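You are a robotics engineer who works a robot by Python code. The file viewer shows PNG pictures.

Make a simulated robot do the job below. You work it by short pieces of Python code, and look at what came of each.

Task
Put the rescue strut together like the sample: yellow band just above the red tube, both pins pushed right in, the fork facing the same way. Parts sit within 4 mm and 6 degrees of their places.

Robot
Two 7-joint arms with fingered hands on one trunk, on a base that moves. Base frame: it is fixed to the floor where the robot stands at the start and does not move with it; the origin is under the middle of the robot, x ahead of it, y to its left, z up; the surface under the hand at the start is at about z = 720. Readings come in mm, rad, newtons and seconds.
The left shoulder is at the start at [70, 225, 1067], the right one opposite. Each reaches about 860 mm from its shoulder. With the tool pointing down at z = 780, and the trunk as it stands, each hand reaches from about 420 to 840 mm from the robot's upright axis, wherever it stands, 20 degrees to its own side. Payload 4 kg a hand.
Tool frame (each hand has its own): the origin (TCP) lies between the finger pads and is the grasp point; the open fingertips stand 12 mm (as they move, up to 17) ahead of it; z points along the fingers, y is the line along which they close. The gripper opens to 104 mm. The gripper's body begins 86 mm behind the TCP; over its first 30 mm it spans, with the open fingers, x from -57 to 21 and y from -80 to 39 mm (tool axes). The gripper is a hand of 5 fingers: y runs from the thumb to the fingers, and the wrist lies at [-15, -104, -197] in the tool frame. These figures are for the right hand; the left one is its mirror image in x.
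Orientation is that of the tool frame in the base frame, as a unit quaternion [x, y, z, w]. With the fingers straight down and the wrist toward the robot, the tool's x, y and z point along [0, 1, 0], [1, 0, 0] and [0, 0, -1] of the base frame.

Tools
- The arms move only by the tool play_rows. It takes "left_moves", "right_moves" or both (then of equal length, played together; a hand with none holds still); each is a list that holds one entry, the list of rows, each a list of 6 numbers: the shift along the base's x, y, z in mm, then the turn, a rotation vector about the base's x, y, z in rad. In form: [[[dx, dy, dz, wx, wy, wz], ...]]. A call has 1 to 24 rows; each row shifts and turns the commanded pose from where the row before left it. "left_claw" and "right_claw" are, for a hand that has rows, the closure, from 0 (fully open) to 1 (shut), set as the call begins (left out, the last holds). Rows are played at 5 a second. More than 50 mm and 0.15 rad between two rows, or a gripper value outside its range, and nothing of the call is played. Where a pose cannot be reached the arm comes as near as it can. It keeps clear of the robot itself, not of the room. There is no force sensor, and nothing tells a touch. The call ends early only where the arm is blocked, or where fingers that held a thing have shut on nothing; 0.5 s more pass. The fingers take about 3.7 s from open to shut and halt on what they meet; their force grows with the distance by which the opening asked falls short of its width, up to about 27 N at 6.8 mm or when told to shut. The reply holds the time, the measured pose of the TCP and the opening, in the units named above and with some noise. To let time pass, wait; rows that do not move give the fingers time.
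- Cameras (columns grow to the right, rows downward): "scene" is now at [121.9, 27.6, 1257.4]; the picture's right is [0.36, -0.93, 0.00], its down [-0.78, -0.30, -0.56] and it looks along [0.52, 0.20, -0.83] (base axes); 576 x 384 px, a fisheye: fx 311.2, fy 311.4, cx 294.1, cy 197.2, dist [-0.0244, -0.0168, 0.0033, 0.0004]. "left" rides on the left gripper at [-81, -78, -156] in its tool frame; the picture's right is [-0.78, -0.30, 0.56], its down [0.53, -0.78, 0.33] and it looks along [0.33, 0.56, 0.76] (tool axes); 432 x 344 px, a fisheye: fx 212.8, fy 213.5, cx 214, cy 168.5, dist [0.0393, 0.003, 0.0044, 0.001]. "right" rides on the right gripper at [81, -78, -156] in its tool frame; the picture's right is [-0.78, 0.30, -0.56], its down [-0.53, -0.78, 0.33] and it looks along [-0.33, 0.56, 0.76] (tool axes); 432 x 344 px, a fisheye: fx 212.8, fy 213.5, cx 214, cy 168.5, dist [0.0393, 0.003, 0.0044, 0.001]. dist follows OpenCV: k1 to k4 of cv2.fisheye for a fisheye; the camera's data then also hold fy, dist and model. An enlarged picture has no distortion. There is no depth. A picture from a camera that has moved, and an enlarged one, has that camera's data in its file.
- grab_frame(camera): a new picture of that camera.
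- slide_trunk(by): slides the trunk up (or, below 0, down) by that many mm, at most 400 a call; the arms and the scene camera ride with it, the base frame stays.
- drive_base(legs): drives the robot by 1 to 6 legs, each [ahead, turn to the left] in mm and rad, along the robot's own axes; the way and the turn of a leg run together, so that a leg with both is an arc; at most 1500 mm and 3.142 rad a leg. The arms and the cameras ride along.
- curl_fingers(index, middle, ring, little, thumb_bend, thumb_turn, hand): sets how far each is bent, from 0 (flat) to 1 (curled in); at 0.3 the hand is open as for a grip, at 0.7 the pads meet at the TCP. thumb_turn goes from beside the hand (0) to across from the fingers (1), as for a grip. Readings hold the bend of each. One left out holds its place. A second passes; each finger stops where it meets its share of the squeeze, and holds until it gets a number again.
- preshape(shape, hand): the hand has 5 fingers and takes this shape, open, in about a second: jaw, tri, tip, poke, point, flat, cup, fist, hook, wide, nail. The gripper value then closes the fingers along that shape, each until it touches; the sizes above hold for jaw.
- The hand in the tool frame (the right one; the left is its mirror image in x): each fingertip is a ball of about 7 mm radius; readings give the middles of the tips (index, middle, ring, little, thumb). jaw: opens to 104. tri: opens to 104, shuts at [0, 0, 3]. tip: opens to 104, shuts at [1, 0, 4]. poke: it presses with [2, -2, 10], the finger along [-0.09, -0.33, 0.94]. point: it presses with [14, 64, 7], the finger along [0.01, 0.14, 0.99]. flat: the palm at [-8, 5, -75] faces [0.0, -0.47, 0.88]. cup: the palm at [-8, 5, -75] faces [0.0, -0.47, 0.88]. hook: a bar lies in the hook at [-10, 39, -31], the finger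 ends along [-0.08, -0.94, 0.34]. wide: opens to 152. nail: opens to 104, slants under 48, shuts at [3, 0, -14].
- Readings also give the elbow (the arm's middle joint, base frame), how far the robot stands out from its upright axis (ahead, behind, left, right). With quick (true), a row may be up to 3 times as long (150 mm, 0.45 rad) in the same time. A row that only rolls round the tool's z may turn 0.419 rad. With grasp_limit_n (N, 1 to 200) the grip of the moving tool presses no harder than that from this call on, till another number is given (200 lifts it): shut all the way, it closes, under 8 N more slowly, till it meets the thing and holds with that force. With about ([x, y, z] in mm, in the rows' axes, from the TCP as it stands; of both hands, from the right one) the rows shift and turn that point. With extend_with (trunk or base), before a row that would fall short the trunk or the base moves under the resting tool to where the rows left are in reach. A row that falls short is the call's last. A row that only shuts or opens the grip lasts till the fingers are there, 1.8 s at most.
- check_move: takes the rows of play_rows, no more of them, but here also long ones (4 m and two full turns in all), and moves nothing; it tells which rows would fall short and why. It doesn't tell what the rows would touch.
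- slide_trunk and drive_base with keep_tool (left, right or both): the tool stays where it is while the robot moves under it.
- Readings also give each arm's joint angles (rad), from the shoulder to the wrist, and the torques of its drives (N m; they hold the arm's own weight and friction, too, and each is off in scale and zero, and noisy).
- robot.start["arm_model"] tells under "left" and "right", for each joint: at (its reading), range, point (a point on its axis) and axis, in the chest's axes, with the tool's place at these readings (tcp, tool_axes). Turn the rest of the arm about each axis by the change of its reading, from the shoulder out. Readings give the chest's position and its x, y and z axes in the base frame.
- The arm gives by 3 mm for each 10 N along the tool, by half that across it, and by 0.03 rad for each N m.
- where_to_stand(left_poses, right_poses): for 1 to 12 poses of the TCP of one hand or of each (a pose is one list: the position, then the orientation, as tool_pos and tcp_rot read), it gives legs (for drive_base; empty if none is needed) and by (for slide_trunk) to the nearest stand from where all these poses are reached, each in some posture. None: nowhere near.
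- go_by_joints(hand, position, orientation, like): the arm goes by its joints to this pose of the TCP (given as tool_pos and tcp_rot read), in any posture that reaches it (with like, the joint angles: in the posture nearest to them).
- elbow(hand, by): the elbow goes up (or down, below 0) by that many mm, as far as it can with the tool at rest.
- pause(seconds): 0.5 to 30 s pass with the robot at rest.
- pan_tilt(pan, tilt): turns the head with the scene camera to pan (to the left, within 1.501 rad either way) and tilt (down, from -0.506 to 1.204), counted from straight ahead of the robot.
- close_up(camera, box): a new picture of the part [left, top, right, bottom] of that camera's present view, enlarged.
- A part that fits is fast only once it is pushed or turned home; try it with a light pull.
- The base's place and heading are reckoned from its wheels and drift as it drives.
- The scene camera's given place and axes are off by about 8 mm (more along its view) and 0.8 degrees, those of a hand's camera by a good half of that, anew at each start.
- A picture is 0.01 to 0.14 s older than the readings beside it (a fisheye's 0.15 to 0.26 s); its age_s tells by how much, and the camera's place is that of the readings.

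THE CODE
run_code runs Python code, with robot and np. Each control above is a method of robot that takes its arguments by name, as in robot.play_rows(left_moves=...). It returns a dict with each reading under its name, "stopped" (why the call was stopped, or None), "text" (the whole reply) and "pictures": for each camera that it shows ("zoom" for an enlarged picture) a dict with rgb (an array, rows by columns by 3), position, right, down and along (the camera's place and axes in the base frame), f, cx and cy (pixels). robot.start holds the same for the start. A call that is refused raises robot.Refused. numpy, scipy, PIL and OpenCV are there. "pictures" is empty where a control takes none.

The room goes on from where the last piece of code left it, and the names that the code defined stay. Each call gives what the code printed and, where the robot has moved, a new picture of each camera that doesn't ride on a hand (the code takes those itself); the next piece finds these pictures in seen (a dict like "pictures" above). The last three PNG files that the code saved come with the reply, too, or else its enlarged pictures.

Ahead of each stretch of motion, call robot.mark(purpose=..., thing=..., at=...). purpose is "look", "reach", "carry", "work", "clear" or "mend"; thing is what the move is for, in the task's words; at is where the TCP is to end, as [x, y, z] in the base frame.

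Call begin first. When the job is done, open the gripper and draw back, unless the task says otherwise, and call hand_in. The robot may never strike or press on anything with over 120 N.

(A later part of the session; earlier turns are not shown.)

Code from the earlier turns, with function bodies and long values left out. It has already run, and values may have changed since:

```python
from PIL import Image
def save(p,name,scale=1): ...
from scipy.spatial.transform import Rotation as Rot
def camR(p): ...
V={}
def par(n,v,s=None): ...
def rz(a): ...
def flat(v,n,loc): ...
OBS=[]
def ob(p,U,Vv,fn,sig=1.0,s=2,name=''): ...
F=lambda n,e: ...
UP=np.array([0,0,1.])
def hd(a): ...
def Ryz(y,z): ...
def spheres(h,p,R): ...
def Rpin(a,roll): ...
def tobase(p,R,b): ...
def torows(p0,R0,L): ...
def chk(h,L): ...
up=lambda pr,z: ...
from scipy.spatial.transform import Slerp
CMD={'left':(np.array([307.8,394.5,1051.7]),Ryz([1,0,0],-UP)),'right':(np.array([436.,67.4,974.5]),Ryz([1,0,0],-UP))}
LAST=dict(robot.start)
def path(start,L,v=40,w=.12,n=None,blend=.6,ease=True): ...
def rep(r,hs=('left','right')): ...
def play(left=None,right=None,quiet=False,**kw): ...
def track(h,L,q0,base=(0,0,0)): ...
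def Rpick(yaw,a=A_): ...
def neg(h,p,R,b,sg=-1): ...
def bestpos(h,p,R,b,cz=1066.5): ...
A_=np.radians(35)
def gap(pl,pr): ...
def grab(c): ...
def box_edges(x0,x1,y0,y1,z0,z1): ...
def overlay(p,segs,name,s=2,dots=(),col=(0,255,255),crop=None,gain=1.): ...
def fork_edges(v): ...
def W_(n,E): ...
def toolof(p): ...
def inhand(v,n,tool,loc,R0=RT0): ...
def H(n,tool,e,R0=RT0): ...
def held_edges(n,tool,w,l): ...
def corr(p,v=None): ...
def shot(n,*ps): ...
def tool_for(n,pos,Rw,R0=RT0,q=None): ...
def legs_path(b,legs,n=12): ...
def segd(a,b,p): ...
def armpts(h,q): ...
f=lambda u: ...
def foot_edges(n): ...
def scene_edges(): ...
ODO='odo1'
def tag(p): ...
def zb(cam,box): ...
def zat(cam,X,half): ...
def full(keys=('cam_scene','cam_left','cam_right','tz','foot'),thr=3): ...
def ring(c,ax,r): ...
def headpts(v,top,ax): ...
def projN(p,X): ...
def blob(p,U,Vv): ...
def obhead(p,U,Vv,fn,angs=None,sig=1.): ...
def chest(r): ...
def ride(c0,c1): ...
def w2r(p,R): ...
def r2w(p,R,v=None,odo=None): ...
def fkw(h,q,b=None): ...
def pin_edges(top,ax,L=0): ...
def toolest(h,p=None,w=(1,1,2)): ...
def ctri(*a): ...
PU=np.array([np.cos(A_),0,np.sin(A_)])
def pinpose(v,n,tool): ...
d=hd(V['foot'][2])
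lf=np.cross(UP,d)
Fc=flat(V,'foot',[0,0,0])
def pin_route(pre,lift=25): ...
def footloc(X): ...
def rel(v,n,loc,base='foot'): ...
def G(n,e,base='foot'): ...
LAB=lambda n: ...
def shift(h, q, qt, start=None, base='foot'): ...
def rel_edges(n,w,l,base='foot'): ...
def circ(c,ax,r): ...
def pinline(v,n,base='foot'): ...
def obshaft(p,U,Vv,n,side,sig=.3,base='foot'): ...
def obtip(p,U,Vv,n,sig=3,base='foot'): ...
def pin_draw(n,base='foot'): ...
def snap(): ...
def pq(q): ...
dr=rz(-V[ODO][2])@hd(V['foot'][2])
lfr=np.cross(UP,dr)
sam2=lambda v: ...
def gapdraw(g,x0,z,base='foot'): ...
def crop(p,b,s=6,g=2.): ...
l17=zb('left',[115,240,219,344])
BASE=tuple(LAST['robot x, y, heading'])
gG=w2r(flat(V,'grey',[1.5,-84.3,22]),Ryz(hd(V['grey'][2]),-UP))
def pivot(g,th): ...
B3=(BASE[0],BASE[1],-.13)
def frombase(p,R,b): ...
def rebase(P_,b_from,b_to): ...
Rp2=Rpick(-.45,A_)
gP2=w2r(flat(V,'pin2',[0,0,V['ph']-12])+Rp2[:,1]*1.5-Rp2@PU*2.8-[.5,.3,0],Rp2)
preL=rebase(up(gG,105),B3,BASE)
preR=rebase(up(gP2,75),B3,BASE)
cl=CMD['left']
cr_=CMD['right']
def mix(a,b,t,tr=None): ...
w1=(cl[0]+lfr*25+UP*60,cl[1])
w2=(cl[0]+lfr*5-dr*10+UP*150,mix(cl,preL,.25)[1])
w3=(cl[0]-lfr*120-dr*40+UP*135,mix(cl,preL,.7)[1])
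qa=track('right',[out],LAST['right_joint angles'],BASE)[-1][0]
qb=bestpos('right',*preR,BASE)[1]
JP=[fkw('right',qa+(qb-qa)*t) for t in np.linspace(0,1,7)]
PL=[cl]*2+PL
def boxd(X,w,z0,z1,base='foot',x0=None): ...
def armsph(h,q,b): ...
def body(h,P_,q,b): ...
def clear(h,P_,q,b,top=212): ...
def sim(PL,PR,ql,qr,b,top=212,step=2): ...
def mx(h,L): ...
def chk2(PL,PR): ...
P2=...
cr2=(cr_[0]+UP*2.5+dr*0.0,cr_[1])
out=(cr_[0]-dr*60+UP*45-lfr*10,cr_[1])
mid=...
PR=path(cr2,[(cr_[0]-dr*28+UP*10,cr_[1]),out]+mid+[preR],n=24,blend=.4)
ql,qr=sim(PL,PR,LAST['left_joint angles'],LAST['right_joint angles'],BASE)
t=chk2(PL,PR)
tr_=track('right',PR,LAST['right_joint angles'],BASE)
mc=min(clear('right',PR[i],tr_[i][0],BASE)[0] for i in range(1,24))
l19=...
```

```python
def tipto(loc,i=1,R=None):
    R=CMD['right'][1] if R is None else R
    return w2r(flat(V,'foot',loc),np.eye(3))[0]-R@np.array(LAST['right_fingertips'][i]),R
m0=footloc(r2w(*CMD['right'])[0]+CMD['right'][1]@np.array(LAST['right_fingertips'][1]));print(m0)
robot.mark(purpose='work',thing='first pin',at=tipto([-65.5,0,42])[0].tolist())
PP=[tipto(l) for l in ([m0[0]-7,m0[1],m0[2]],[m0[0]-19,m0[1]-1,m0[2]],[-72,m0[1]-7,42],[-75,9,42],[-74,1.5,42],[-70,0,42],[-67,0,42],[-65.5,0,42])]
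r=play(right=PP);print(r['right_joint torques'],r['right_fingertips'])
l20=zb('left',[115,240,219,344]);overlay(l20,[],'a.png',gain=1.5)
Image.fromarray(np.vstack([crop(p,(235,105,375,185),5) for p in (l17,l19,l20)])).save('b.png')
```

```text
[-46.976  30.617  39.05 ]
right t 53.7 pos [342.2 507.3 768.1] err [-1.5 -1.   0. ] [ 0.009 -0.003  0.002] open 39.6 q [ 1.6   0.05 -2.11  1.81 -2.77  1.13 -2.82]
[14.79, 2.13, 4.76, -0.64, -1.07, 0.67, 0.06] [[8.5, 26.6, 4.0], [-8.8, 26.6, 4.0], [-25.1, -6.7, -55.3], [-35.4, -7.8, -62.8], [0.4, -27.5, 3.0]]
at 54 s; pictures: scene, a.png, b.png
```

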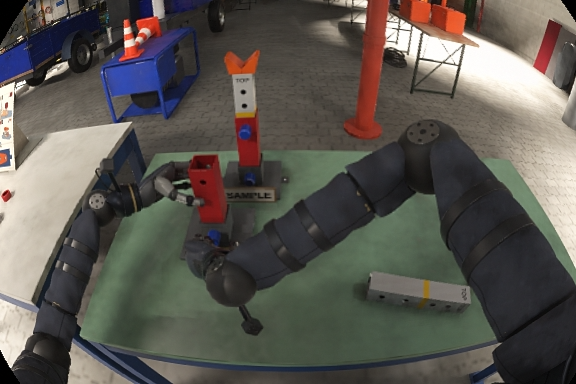

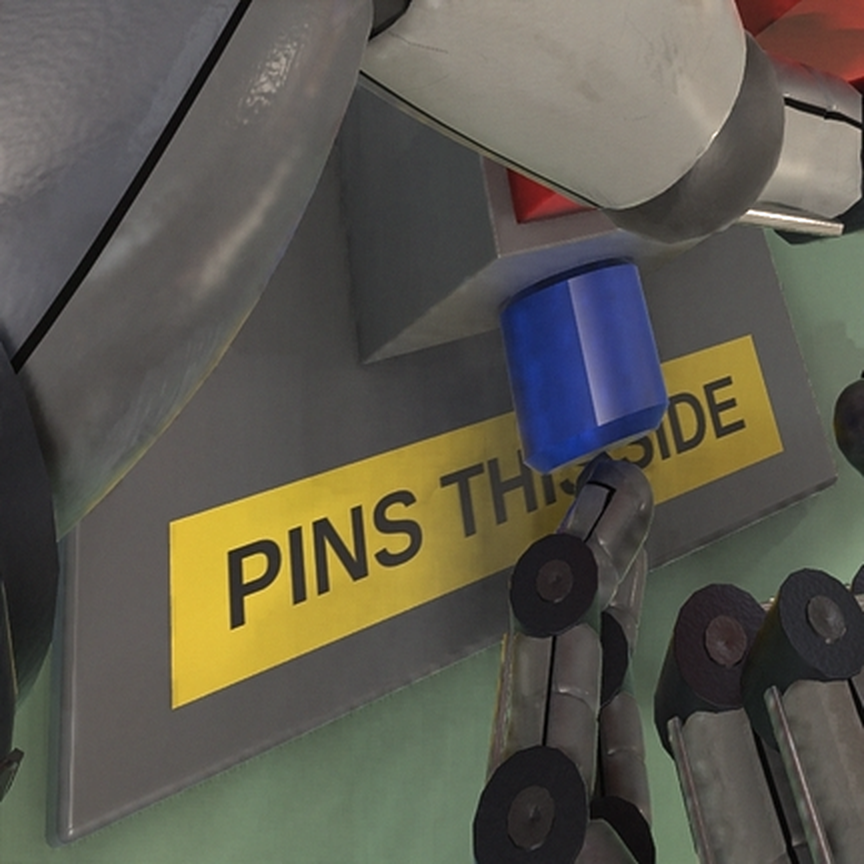

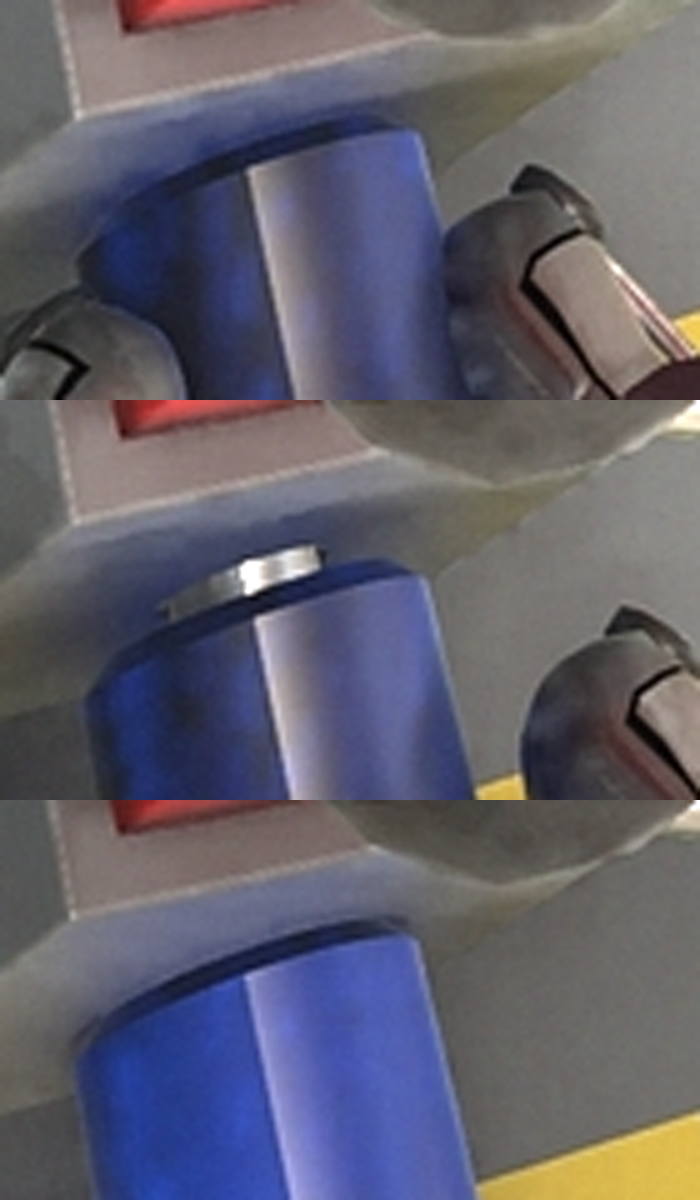

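```python
cr_=CMD['right']
out=(cr_[0]-dr*42+UP*35-lfr*25,cr_[1])
qa=track('right',[out],LAST['right_joint angles'],BASE)[-1][0]
JP=[fkw('right',qa+(qb-qa)*t) for t in np.linspace(0,1,7)]
mid=[((out[0]+(preR[0]-out[0])*t)*.5+.5*j[0]-dr*k,j[1]) for t,j,k in zip(np.linspace(0,1,7),JP,(0,25,20,8,0,0,0))][1:-1]
PR=path(cr_,[(cr_[0]-dr*25+UP*3,cr_[1]),out]+mid+[preR],n=21,blend=.3)
PL=[cl]+path(cl,[w1,w2,w3,preL],n=21);PR=PR+[PR[-1]]
ql,qr=sim(PL,PR,LAST['left_joint angles'],LAST['right_joint angles'],BASE,step=3)
t=chk2(PL,PR);print(t,mx('right',PR),mx('left',PL))
tr_=track('right',PR,LAST['right_joint angles'],BASE)
mc=min(clear('right',PR[i],tr_[i][0],BASE)[0] for i in range(1,21));print(mc)
if 'every row' in t and mc>20 and mx('right',PR)[1]<.15:
    robot.mark(purpose='reach',thing='grey tube with the yellow band, and second pin',at=gG[0].tolist())
    r=play(left=PL,right=PR);print(r['left_elbow'],r['right_elbow'])
```

```text
0 L [  4.  10. 149.] (14, 96, 67) [-38. 699. 846.] R [-91. -28.  51.] (33, 242, 27) gap 65 e 0.0
3 L [  3.  29. 211.] (27, 109, 98) [-34. 725. 877.] R [-107.  -88.   84.] (47, 234, 68) gap 111 e 0.0
6 L [ -6.  14. 285.] (63, 105, 167) [-11. 755. 946.] R [ -77. -148.   90.] (59, 176, 86) gap 151 e 0.0
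9 L [-19. -38. 292.] (67, 103, 209) [ 31. 745. 988.] R [ -36. -206.  100.] (115, 144, 107) gap 146 e 0.0
12 L [-34. -98. 283.] (75, 117, 248) [  88.  706. 1027.] R [   3. -264.  116.] (190, 156, 130) gap 110 e 0.0
15 L [ -53. -164.  235.] (79, 143, 243) [ 130.  652. 1032.] R [  35. -323.  137.] (270, 208, 150) gap 98 e 0.0
18 L [ -74. -232.  172.] (138, 187, 186) [ 162.  579. 1022.] R [  62. -388.  163.] (362, 289, 165) gap 87 e 0.0
21 L [ -89. -282.  127.] (170, 227, 142) [ 174.  513. 1013.] R [  72. -415.  174.] (385, 325, 169) gap 95 e 0.0
every row is in reach
left fingertips at the last pose, as now bent (base frame): [[426.0, 269.0, 844.0], [418.0, 284.0, 844.0], [412.0, 300.0, 848.0], [406.0, 312.0, 861.0], [342.0, 235.0, 845.0]]
right fingertips at the last pose, as now bent (base frame): [[597.0, 170.0, 897.0], [596.0, 156.0, 888.0], [566.0, 107.0, 928.0], [565.0, 95.0, 927.0], [542.0, 160.0, 894.0]] (np.float64(33.8), np.float64(0.144)) (np.float64(31.4), np.float64(0.094))
42
left t 58.9 pos [382.2 255.8 848. ] err [-1.4  0.1  0. ] [-0.001 -0.002  0.002] open 75.6 q [ 1.48 -0.19 -1.55  1.48  0.84 -1.71  1.7 ]
right t 58.9 pos [571.5 161.3 897.5] err [1.6 1.  2.1] [-0.003  0.002 -0.004] open 39.5 q [ 1.57  1.24 -1.61  1.68 -1.72  0.68 -2.1 ]
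[181.3, 517.9, 1038.3] [243.1, -179.7, 1066.0]
at 59 s; pictures: scene
```

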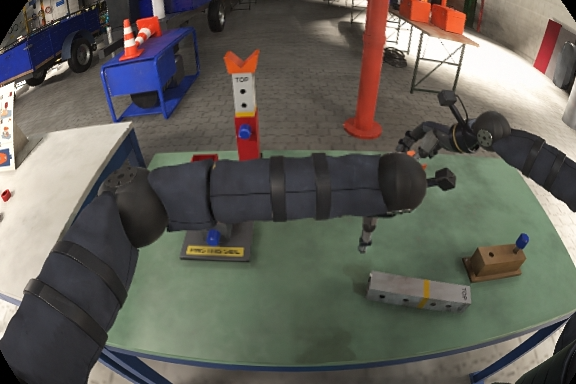

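```python
def campose(): p=grab('scene');return p['position'],Rot.from_matrix(camR(p)).as_matrix()
def turn(a,name):
    global ODO,BASE
    c0=campose();r=robot.drive_base(legs=[[0.,a]]);rep(r,());print(r['robot x, y, heading'],r['chest axes'][2])
    r=robot.pause(seconds=.6);rep(r,());print(r['robot x, y, heading'],r['chest axes'][2])
    ride(c0,campose());rep(r)
    par(name,V[ODO],[6,6,.02]);ODO=name;BASE=tuple(r['robot x, y, heading'])
turn(-.515,'odo2')
s21=zat('scene',flat(V,'grey',[40,-100,40]),110);l21=zat('left',flat(V,'grey',[40,-130,40]),85);r21=zat('right',flat(V,'pin2',[0,30,60]),70)
def scene_edges():
    v=V
    return foot_edges('foot')+foot_edges('sam')+W_('sam',box_edges(-v['rw'],v['rw'],-v['rw'],v['rw'],v['sh'],v['pt']+200))+W_('grey',box_edges(-v['gw'],v['gw'],-110,110,0,2*v['gw']))+W_('fork',fork_edges(v))+W_('rack',box_edges(-v['kw'],v['kw'],-v['kl'],v['kl'],v['kb'],v['kh']))
E=scene_edges()+pin_edges(flat(V,'pin2',[0,0,V['ph']]),-UP)
overlay(s21,E,'a.png',gain=1.3);overlay(l21,E,'b.png',gain=1.3);overlay(r21,E,'c.png',gain=1.3)
```

```text
[-133.3, 241.8, -0.146] [0.0002, -0.0001, 1.0]
[-133.3, 241.8, -0.144] [0.0001, -0.0003, 1.0]
left t 61.5 pos [322.2   1.8 848.3] err [-1.1 -0.3  0.2] [0.001 0.001 0.002] open 75.6 q [ 1.48 -0.19 -1.55  1.48  0.84 -1.71  1.7 ]
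right t 61.5 pos [ 438.7 -174.   895.1] err [-0.  -1.5 -0.4] [-0.004  0.002 -0.001] open 39.5 q [ 1.57  1.24 -1.61  1.68 -1.72  0.68 -2.1 ]
at 62 s; pictures: scene, a.png, b.png, c.png
```

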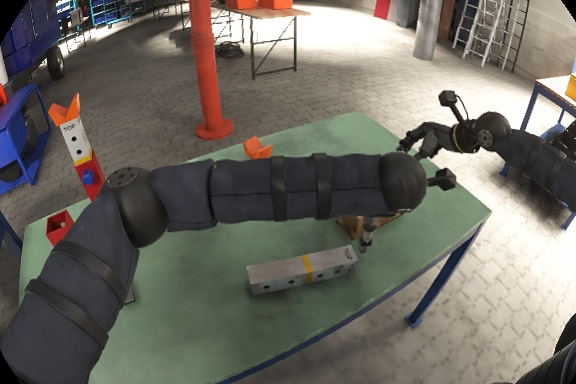

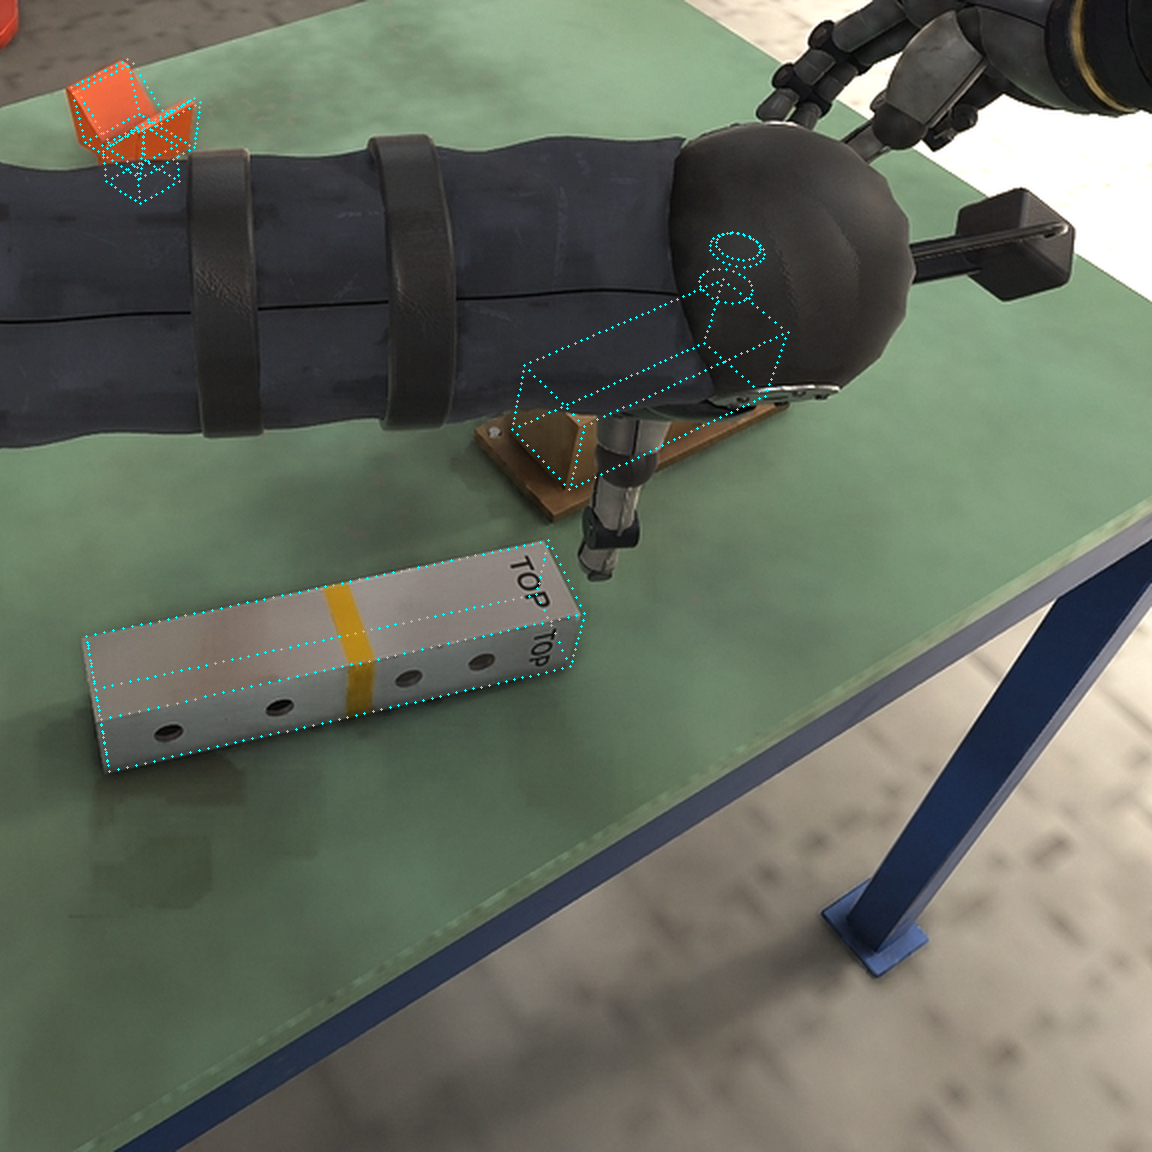

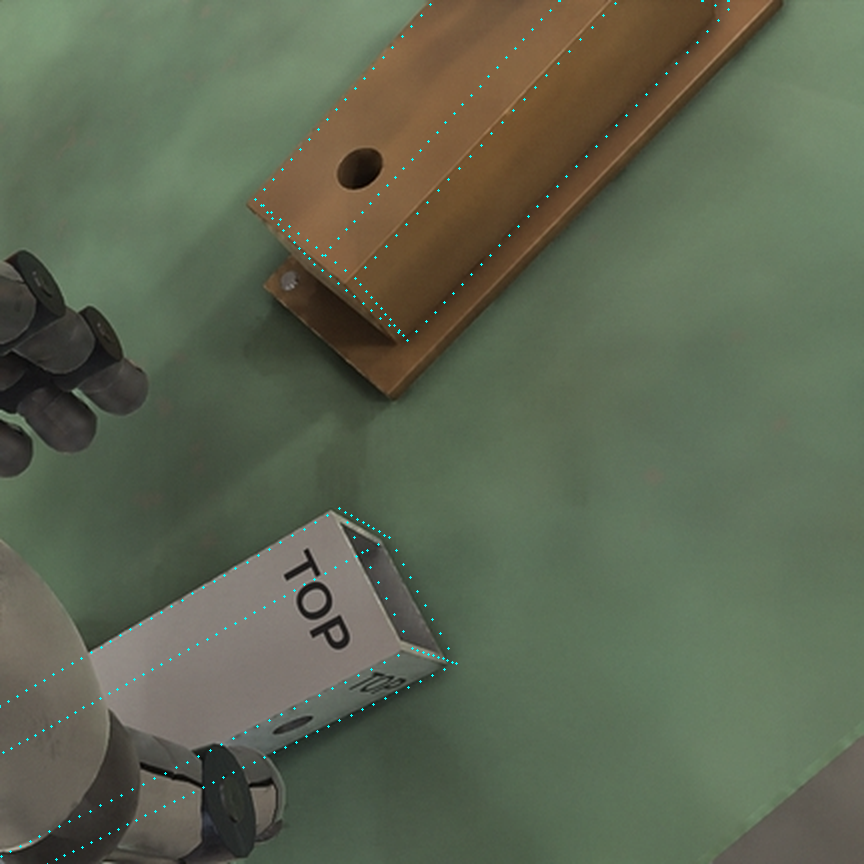

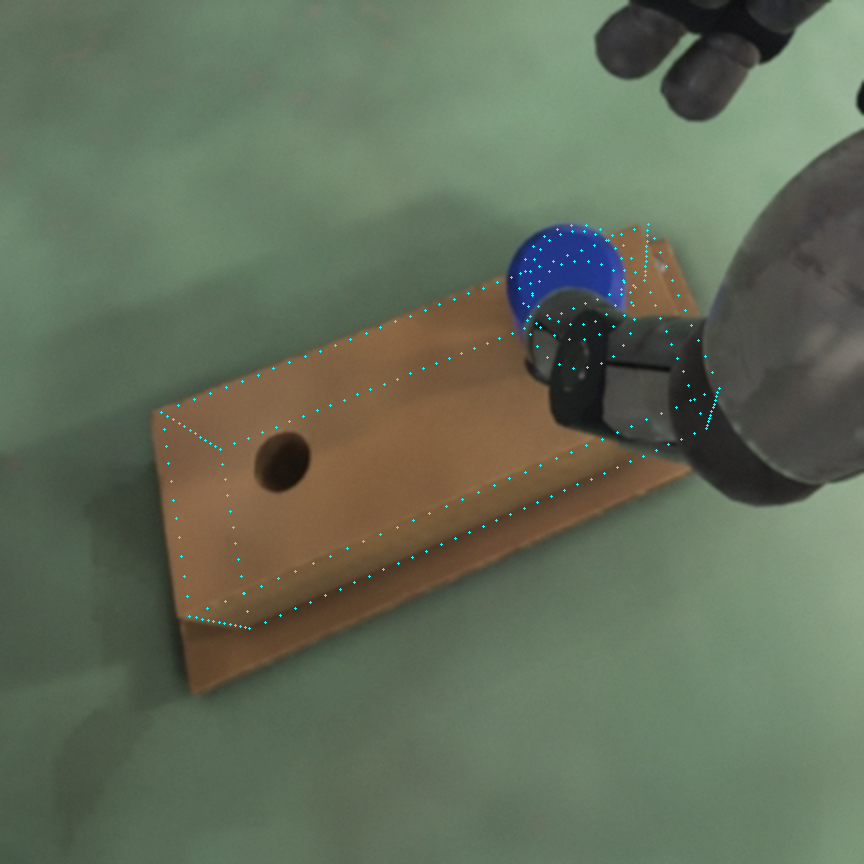

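```python
for uv,e in [((82,636),'gw,gl,2*gw'),((545,541),'gw,-gl,2*gw'),((581,616),'-gw,-gl,2*gw'),((169,733),'-gw,gh[0],gw'),((279,708),'-gw,gh[1],gw'),((408,679),'-gw,gh[2],gw'),((482,662),'-gw,gh[3],gw')]: ob(s21,*uv,F('grey',e),name=e)
ob(s21,494,433,lambda v:v['screw']);ob(l21,290,281,lambda v:v['screw'],1.5)
for uv,n,e in [((331,510),'grey','gw,-gl,2*gw'),((400,647),'grey','-gw,-gl,2*gw'),((448,664),'grey','-gw,-gl,0'),((293,726),'grey','-gw,gh[3],gw'),((247,203),'rack','kw,kl,kh'),((342,281),'rack','-kw,kl,kh')]: ob(l21,*uv,F(n,e),1.3,name=e)
for uv,n,e in [((151,411),'rack','kw,kl,kh'),((177,618),'rack','-kw,kl,kh'),((638,225),'rack','kw,-kl,kh')]: ob(r21,*uv,F(n,e),1.5,name=e)
OBS.append(obhead(r21,565,260,lambda v:(flat(v,'pin2',[0,0,v['ph']]),-UP),angs=[0,180,210,240,270,300,330]))
full(('tz','grey','pin2','gw',l21['shot'],r21['shot']),thr=4)
gG=w2r(flat(V,'grey',[2,-84.3,22.5]),Ryz(hd(V['grey'][2]),-UP))
gP2=w2r(flat(V,'pin2',[0,0,V['ph']-12.5])+Rp2[:,1]*1.5-Rp2@PU*2.5,Rp2)
print(gG[0]-CMD['left'][0],gP2[0]-CMD['right'][0])
PL=path(CMD['left'],[up(gG,45),gG],n=7,blend=.3);PR=path(CMD['right'],[up(gP2,35),gP2],n=7,blend=.2)
robot.mark(purpose='reach',thing='grey tube with the yellow band, and second pin',at=gG[0].tolist())
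r=play(left=PL,right=PR,right_claw=.54)
r=play(left=[gG],right=[gP2],left_claw=1.0,right_claw=1.0);print(r['left_fingertips'],r['right_fingertips'],r['left_elbow'])
l22=zb('left',[135,125,345,335]);r22=zb('right',[160,165,270,275]);s22=zat('scene',flat(V,'grey',[0,-20,30]),70)
E=scene_edges()+pin_edges(flat(V,'pin2',[0,0,V['ph']]),-UP)
overlay(s22,E,'a.png',gain=1.3);overlay(l22,E,'b.png',gain=1.3);overlay(r22,E,'c.png',gain=1.3)
```

```text
rms 0.7232106004257612
tz 721.0405
grey [332.3195, 89.9938, -0.0483]
pin2 [447.8448, -163.8312, 0.0]
gw 21.412
sh25 [0.3629, 0.2444, -0.4039, 0.0001, 0.0005, 0.0006]
sh26 [0.1434, 0.0166, 0.1384, 0.0003, 0.0004, -0.0006]
odo2 [3.9884, -1.8905, -0.0034]
 big 32 pl_NR scene [-4.2 -1. ]
[   2.972    6.58  -104.531] [  5.945   9.15  -75.507]
left t 63.4 pos [325.7  10.1 744.8] err [-0.5  1.4  1.3] [ 0.004  0.001 -0.   ] open 75.6 q [ 1.26 -0.18 -1.64  1.42  0.63 -1.62  1.72]
right t 63.4 pos [ 444.9 -163.6  820. ] err [ 0.2 -0.3  0. ] [-0.003  0.004 -0.001] open 46.7 q [ 1.42  1.19 -1.66  1.63 -1.81  0.51 -2.06]
left t 65.7 pos [325.5  10.1 744.5] err [-0.7  1.4  1. ] [ 0.004  0.001 -0.002] open 34.6 q [ 1.26 -0.18 -1.64  1.42  0.63 -1.62  1.72]
right t 65.7 pos [ 444.9 -163.7  820.5] err [ 0.2 -0.4  0.5] [-0.003  0.004 -0.001] open 18.4 q [ 1.42  1.19 -1.66  1.63 -1.81  0.51 -2.06]
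[[-5.5, 24.1, 3.8], [12.2, 25.3, 3.3], [26.6, 25.1, 0.0], [42.6, 38.0, -10.4], [-0.7, -27.2, 3.1]] [[8.5, 16.6, 3.8], [-9.4, 16.2, 4.0], [-25.3, -6.4, -62.6], [-35.9, -7.0, -69.1], [-0.7, -18.2, 2.5]] [264.8, 334.1, 962.9]
at 66 s; pictures: scene, a.png, b.png, c.png
```

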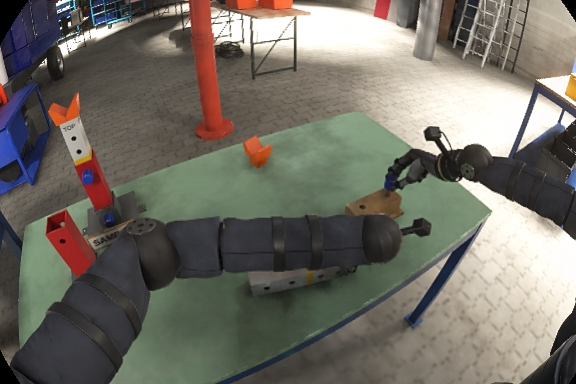

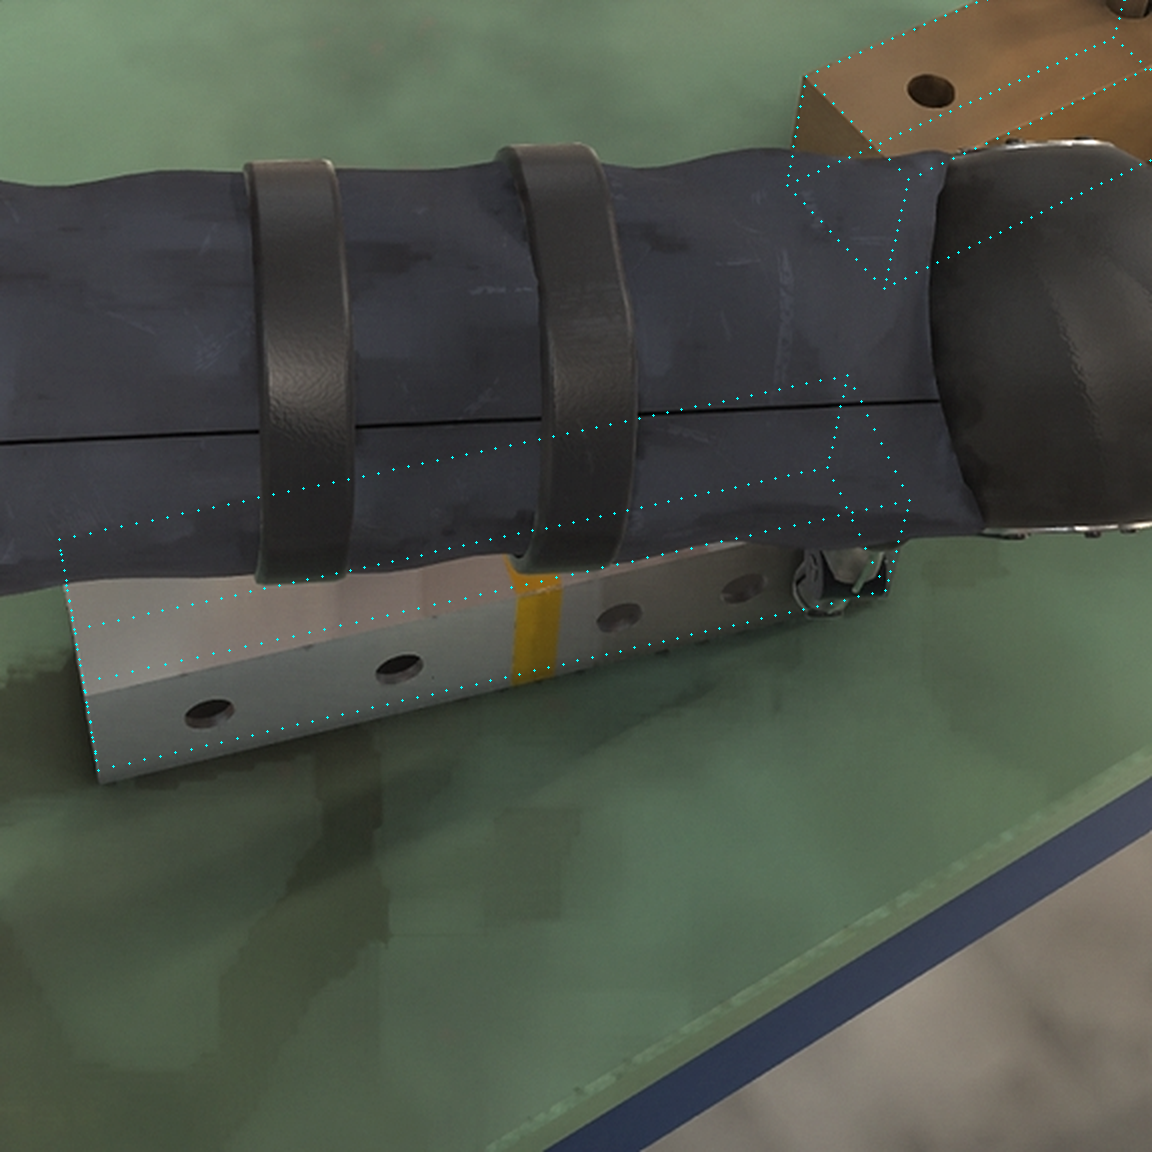

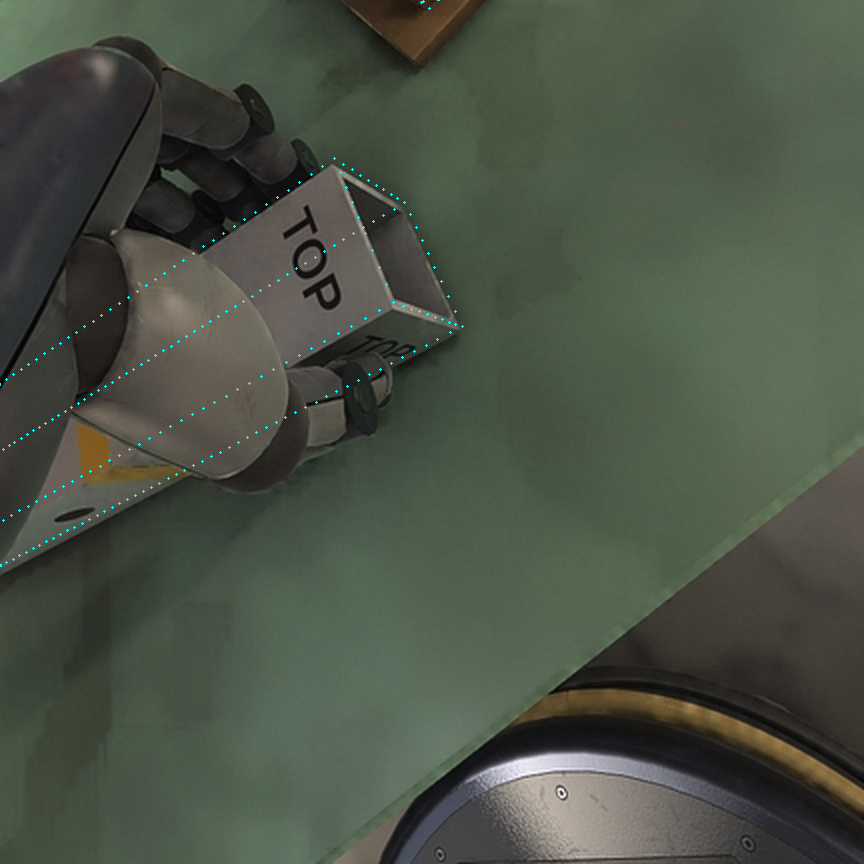

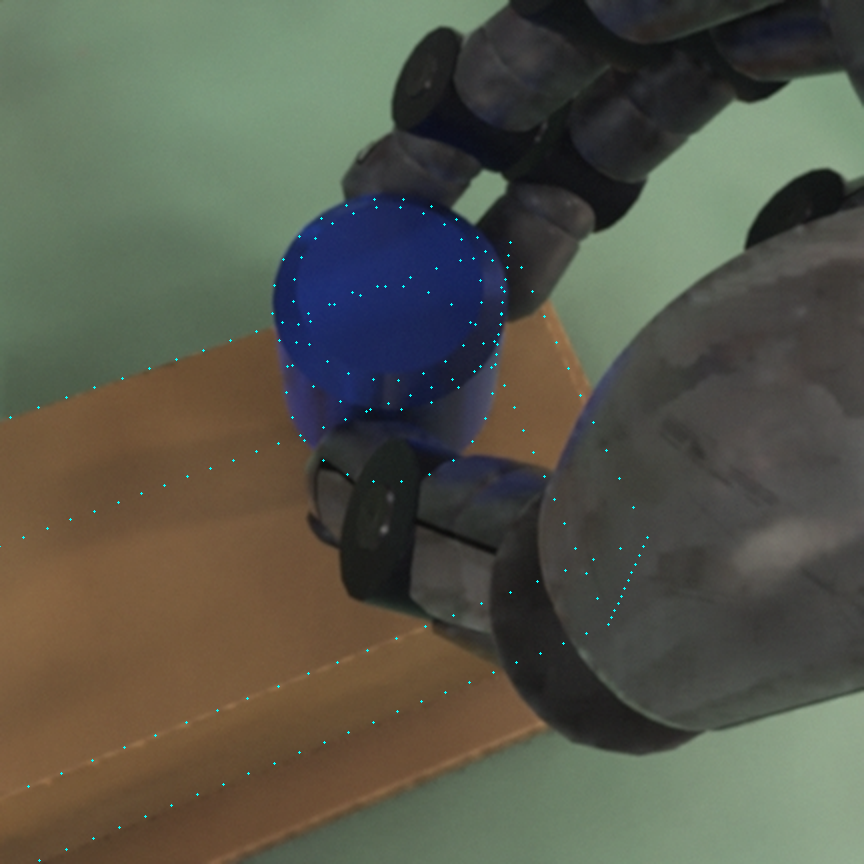

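```python
B4=(BASE[0],BASE[1],.45)
d=hd(V['foot'][2]);lf=np.cross(UP,d);Fc=flat(V,'foot',[0,0,0])
carryG=rebase(w2r(Fc+[0,0,212+194+28]-d*35,Ryz(d,-lf)),B4,BASE);print(carryG[0])
ths=np.cumsum([.04,.09,.13]+[.142]*8+[.115,.06]);print(ths[-1])
PL=[pivot(gG,t) for t in ths];PL[-1]=up(PL[-1],5)
PL+=path(PL[-1],[up(PL[-1],60),carryG],n=11)
PR=path(gP2,[up(gP2,85)],n=7);PR+=[PR[-1]]*(24-len(PR))
ql,qr=sim(PL,PR,LAST['left_joint angles'],LAST['right_joint angles'],BASE);print(ql)
t=chk2(PL,PR);print(t,mx('left',PL))
tl_=track('left',PL,LAST['left_joint angles'],BASE)
mc=min(clear('left',PL[i],tl_[i][0],BASE)[0] for i in range(24));print(mc)
if 'every row' in t and mc>35:
    robot.mark(purpose='carry',thing='grey tube with the yellow band, and second pin',at=w2r(Fc+[0,0,296],np.eye(3))[0].tolist())
    r=play(left=PL,right=PR);print(r['left_fingertips'],r['right_fingertips'],r['left_elbow'],r['left_joint torques'])
    save(grab('left'),'a.png',2);save(grab('right'),'b.png',2)
```

```text
[ 456.937  208.718 1155.04 ]
1.571
0 L [-199. -512.   30.] (162, 280, 45) [264. 345. 967.] R [-121. -706.  105.] (652, 647, 99) gap 108 e 0.0
2 L [-196. -501.   72.] (114, 248, 81) [278. 397. 967.] R [-121. -706.  134.] (655, 647, 128) gap 142 e 0.0
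4 L [-189. -474.  120.] (67, 229, 118) [280. 471. 958.] R [-121. -706.  165.] (661, 647, 159) gap 191 e 0.0
6 L [-178. -436.  158.] (66, 239, 139) [258. 552. 940.] R [-121. -706.  184.] (662, 647, 178) gap 235 e 0.0
8 L [-165. -389.  184.] (115, 288, 144) [209. 629. 923.] R [-121. -706.  184.] (662, 647, 178) gap 288 e 0.0
10 L [-151. -336.  195.] (141, 263, 125) [140. 685. 904.] R [-121. -706.  184.] (662, 647, 178) gap 334 e 0.0
12 L [-142. -303.  199.] (123, 244, 103) [ 92. 699. 882.] R [-121. -706.  184.] (662, 647, 178) gap 334 e 0.0
14 L [-141. -304.  234.] (121, 242, 126) [109. 706. 905.] R [-121. -706.  184.] (662, 647, 178) gap 334 e 0.0
16 L [-124. -310.  286.] (108, 224, 177) [145. 711. 956.] R [-121. -706.  184.] (662, 647, 178) gap 334 e 0.0
18 L [ -93. -322.  334.] (101, 195, 251) [ 178.  707. 1030.] R [-121. -706.  184.] (662, 647, 178) gap 334 e 0.0
20 L [ -62. -333.  382.] (125, 149, 288) [ 198.  686. 1120.] R [-121. -706.  184.] (662, 647, 178) gap 334 e 0.0
22 L [ -34. -344.  424.] (164, 111, 288) [ 209.  654. 1172.] R [-121. -706.  184.] (662, 647, 178) gap 334 e 0.0
23 L [ -28. -346.  434.] (174, 105, 288) [ 212.  647. 1180.] R [-121. -706.  184.] (662, 647, 178) gap 334 e 0.0
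[ 2.1    0.802 -2.111  1.622  0.649  0.484  2.812]
every row is in reach
left fingertips at the last pose, as now bent (base frame): [[477.0, 196.0, 1162.0], [478.0, 197.0, 1144.0], [479.0, 199.0, 1129.0], [495.0, 205.0, 1114.0], [430.0, 216.0, 1157.0]]
right fingertips at the last pose, as now bent (base frame): [[464.0, -163.0, 907.0], [456.0, -176.0, 897.0], [414.0, -212.0, 943.0], [408.0, -223.0, 942.0], [429.0, -155.0, 903.0]] (np.float64(29.1), np.float64(0.142))
62
left t 71.7 pos [ 456.8  209.  1155.5] err [-0.1  0.3  0.5] [0.002 0.005 0.001] open 34.2 q [ 2.11  0.81 -2.1   1.64  0.64  0.46  2.82]
right t 71.7 pos [ 443.3 -163.7  906.1] err [-1.4 -0.4  1.1] [-0.003  0.004 -0.001] open 16.4 q [ 1.56  1.22 -1.57  1.68 -1.7   0.71 -2.11]
[[-5.5, 24.1, 3.8], [9.3, 24.3, 2.7], [27.2, 24.1, 0.4], [41.7, 39.7, -11.1], [-1.6, -28.0, 3.2]] [[8.1, 17.2, 4.3], [-7.9, 14.5, 3.9], [-25.3, -3.4, -65.6], [-37.3, -5.4, -70.9], [0.6, -18.3, 2.8]] [214.1, 650.4, 1180.5] [21.95, -2.88, 5.79, -2.74, 0.97, 0.65, 0.01]
at 72 s; pictures: scene, a.png, b.png
```

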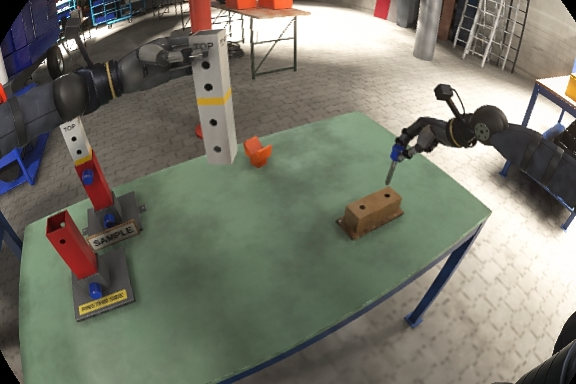

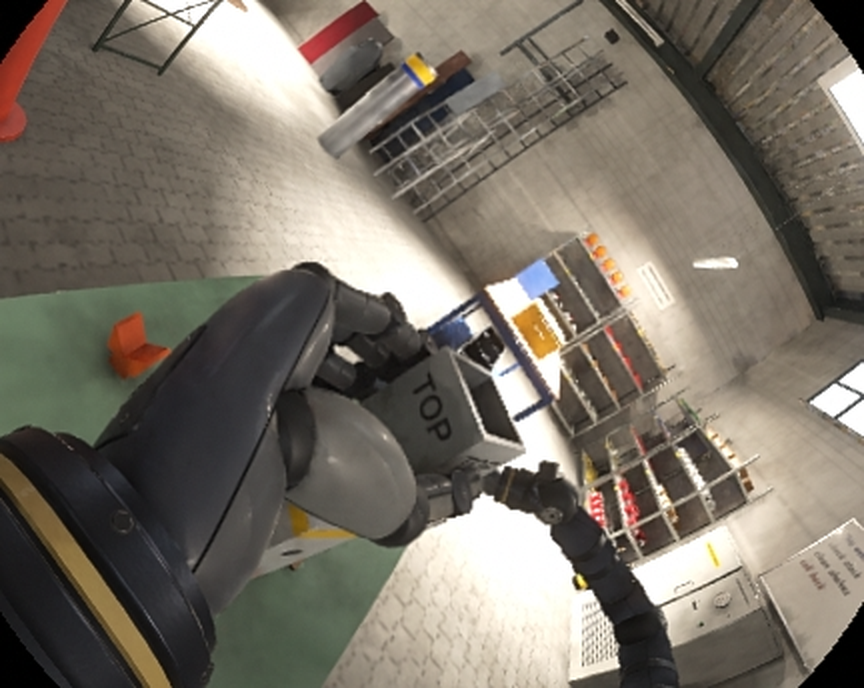

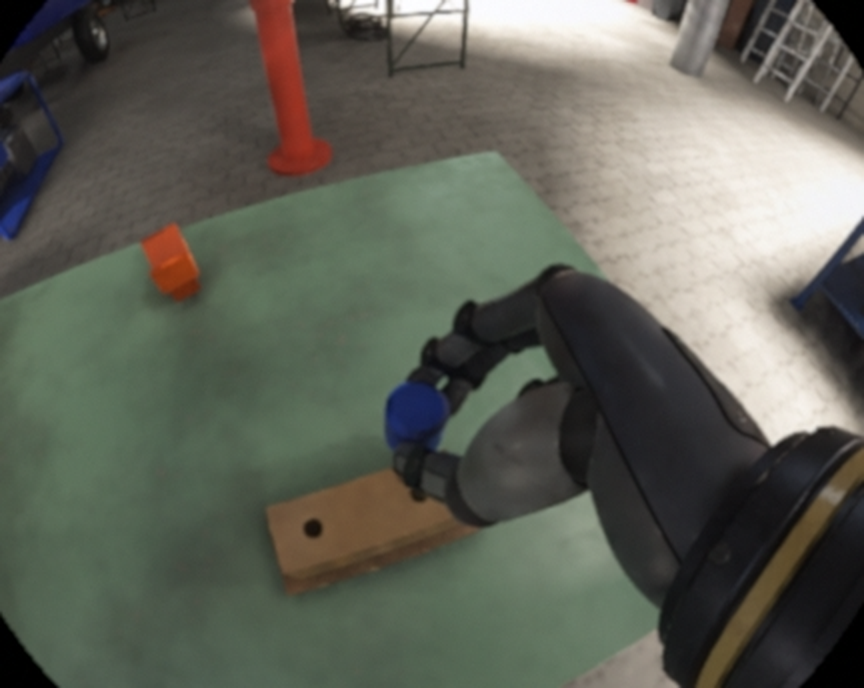

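```python
T23=toolest('left');T23w=r2w(*T23)
par('greyh',[84.3,-3,1.5,0,0,0],[20,20,20,.4,.4,.4])
s23=zat('scene',T23w[0]-UP*85,75);l23=zb('left',[110,150,280,320])
E=held_edges('greyh',T23w,V['gw'],110)
overlay(s23,E,'a.png',gain=1.2);overlay(l23,E,'b.png',gain=1.6)
c=CMD['left'];print(chk('left',[(c[0]+c[1][:,1]*35-UP*20,c[1]),(c[0]+c[1][:,1]*35-UP*140,c[1])]))
print([x[0].round(2) for x in track('left',path(c,[(c[0]+c[1][:,1]*35-UP*140,c[1])]),LAST['left_joint angles'],BASE)])
```

```text
every row is in reach
left fingertips at the last pose, as now bent (base frame): [[510.0, 183.0, 1022.0], [510.0, 184.0, 1006.0], [511.0, 187.0, 989.0], [530.0, 191.0, 974.0], [462.0, 203.0, 1017.0]]
[array([ 2.06,  0.8 , -2.09,  1.62,  0.65,  0.48,  2.79]), array([ 1.98,  0.8 , -2.06,  1.6 ,  0.66,  0.49,  2.72]), array([ 1.89,  0.79, -2.03,  1.57,  0.67,  0.5 ,  2.65]), array([ 1.8 ,  0.77, -2.01,  1.53,  0.68,  0.52,  2.59]), array([ 1.74,  0.75, -1.99,  1.49,  0.68,  0.54,  2.54]), array([ 1.7 ,  0.74, -1.99,  1.47,  0.69,  0.55,  2.52])]
at 72 s; pictures: scene, a.png, b.png
```

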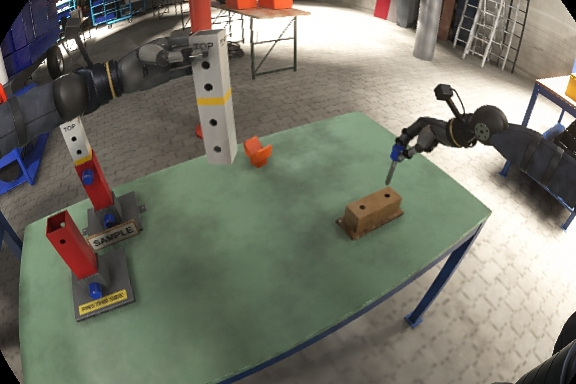

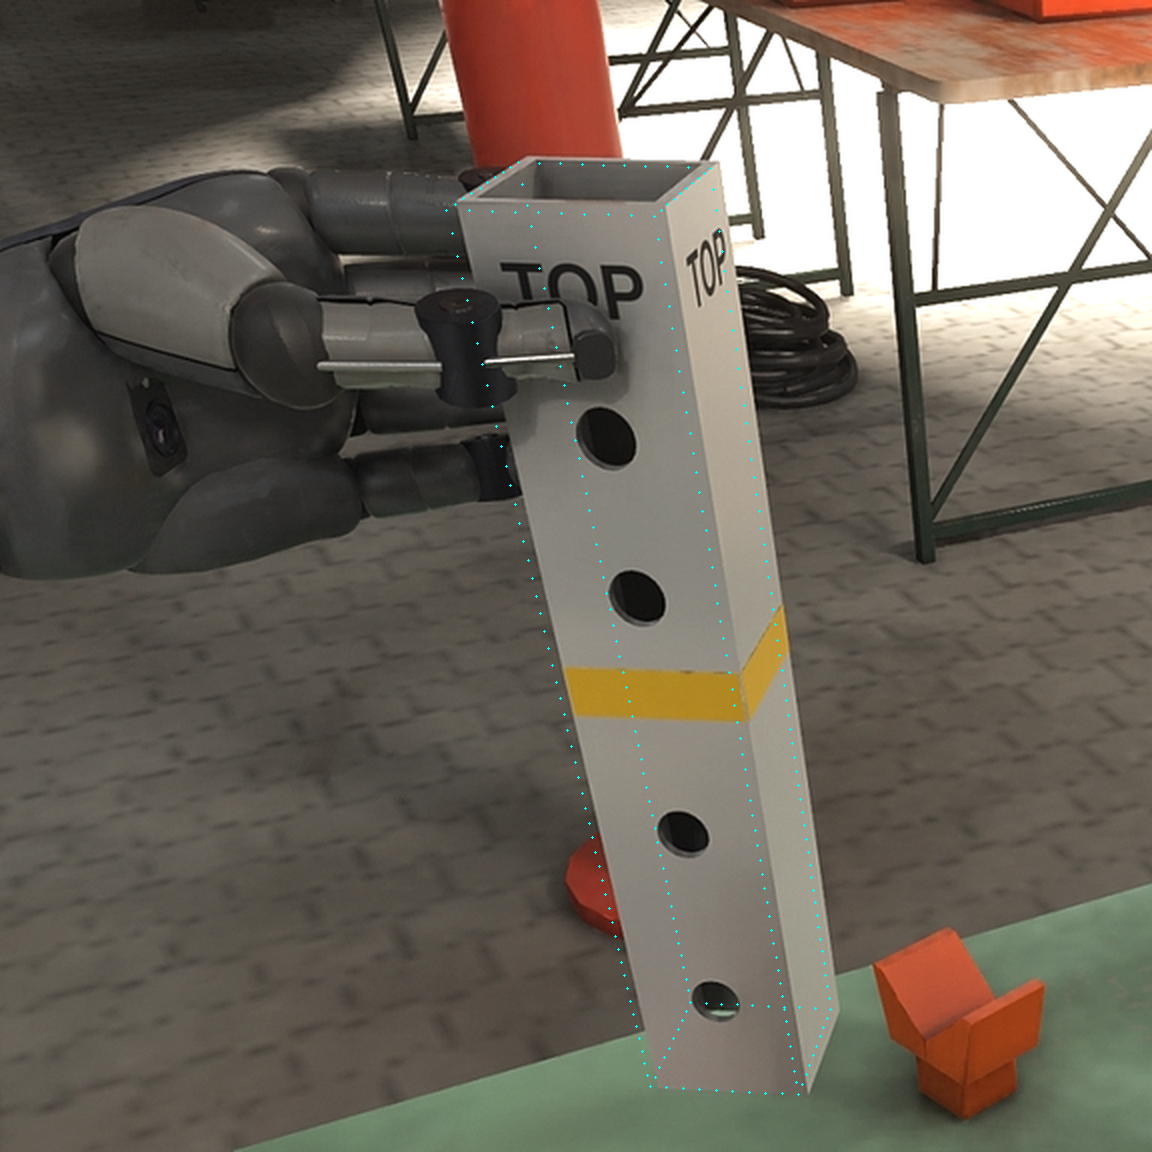

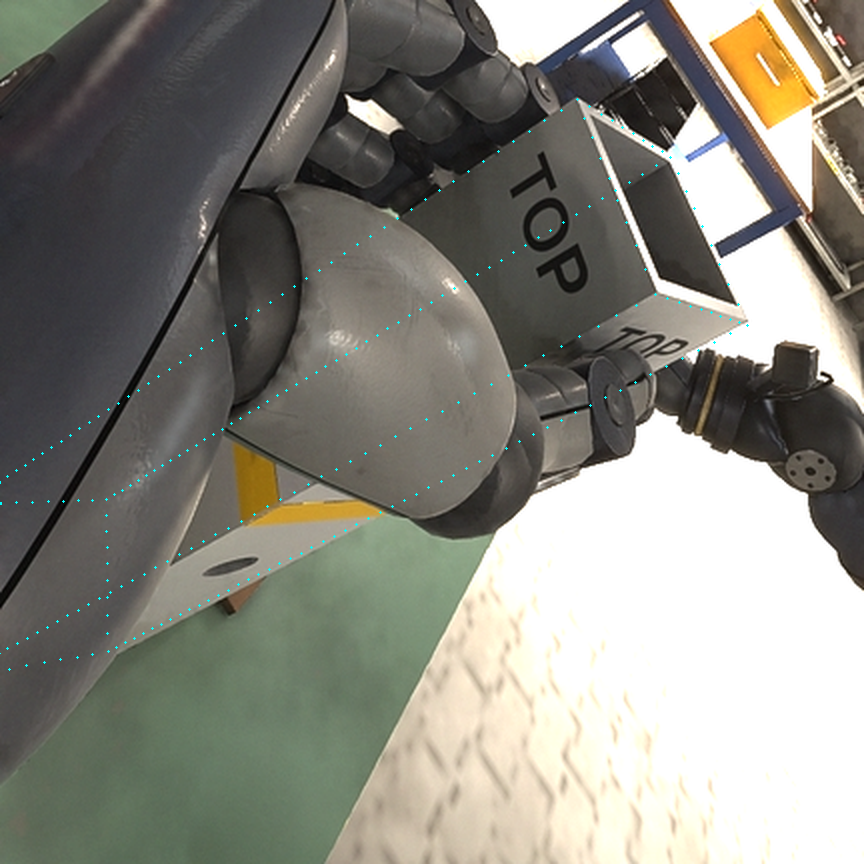

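```python
turn(.595,'odo3')
s24=zat('scene',flat(V,'foot',[0,0,130]),75);s24b=zat('scene',flat(V,'foot',[0,0,320]),75);s24k=zat('scene',flat(V,'rack',[0,0,30]),50)
par('red24',[0,0,111.7,0,0,0],[2,2,1,.03,.03,.03])
T24=toolest('left');T24w=r2w(*T24)
def scene_edges():
    v=V
    return foot_edges('foot')+foot_edges('sam')+W_('sam',box_edges(-v['rw'],v['rw'],-v['rw'],v['rw'],v['sh'],v['pt']+200))+W_('fork',fork_edges(v))+W_('rack',box_edges(-v['kw'],v['kw'],-v['kl'],v['kl'],v['kb'],v['kh']))
E=scene_edges()+rel_edges('red24',V['rw'],100)
overlay(s24,E,'a.png',gain=1.3);overlay(s24b,[],'b.png',gain=1.2);overlay(s24k,E,'c.png',gain=1.2)
```

```text
[-132.4, 241.2, 0.446] [0.0009, -0.0005, 1.0]
[-132.4, 241.2, 0.445] [0.0006, 0.0002, 1.0]
left t 74.4 pos [ 378.4  539.  1156.2] err [-0.7  1.   1.1] [-0.     0.004  0.002] open 34.2 q [ 2.11  0.81 -2.1   1.64  0.64  0.46  2.82]
right t 74.4 pos [574.7 220.9 906.9] err [0.7 0.  1.8] [-0.003 -0.001 -0.004] open 16.7 q [ 1.56  1.22 -1.57  1.68 -1.71  0.71 -2.11]
at 74 s; pictures: scene, a.png, b.png, c.png
```

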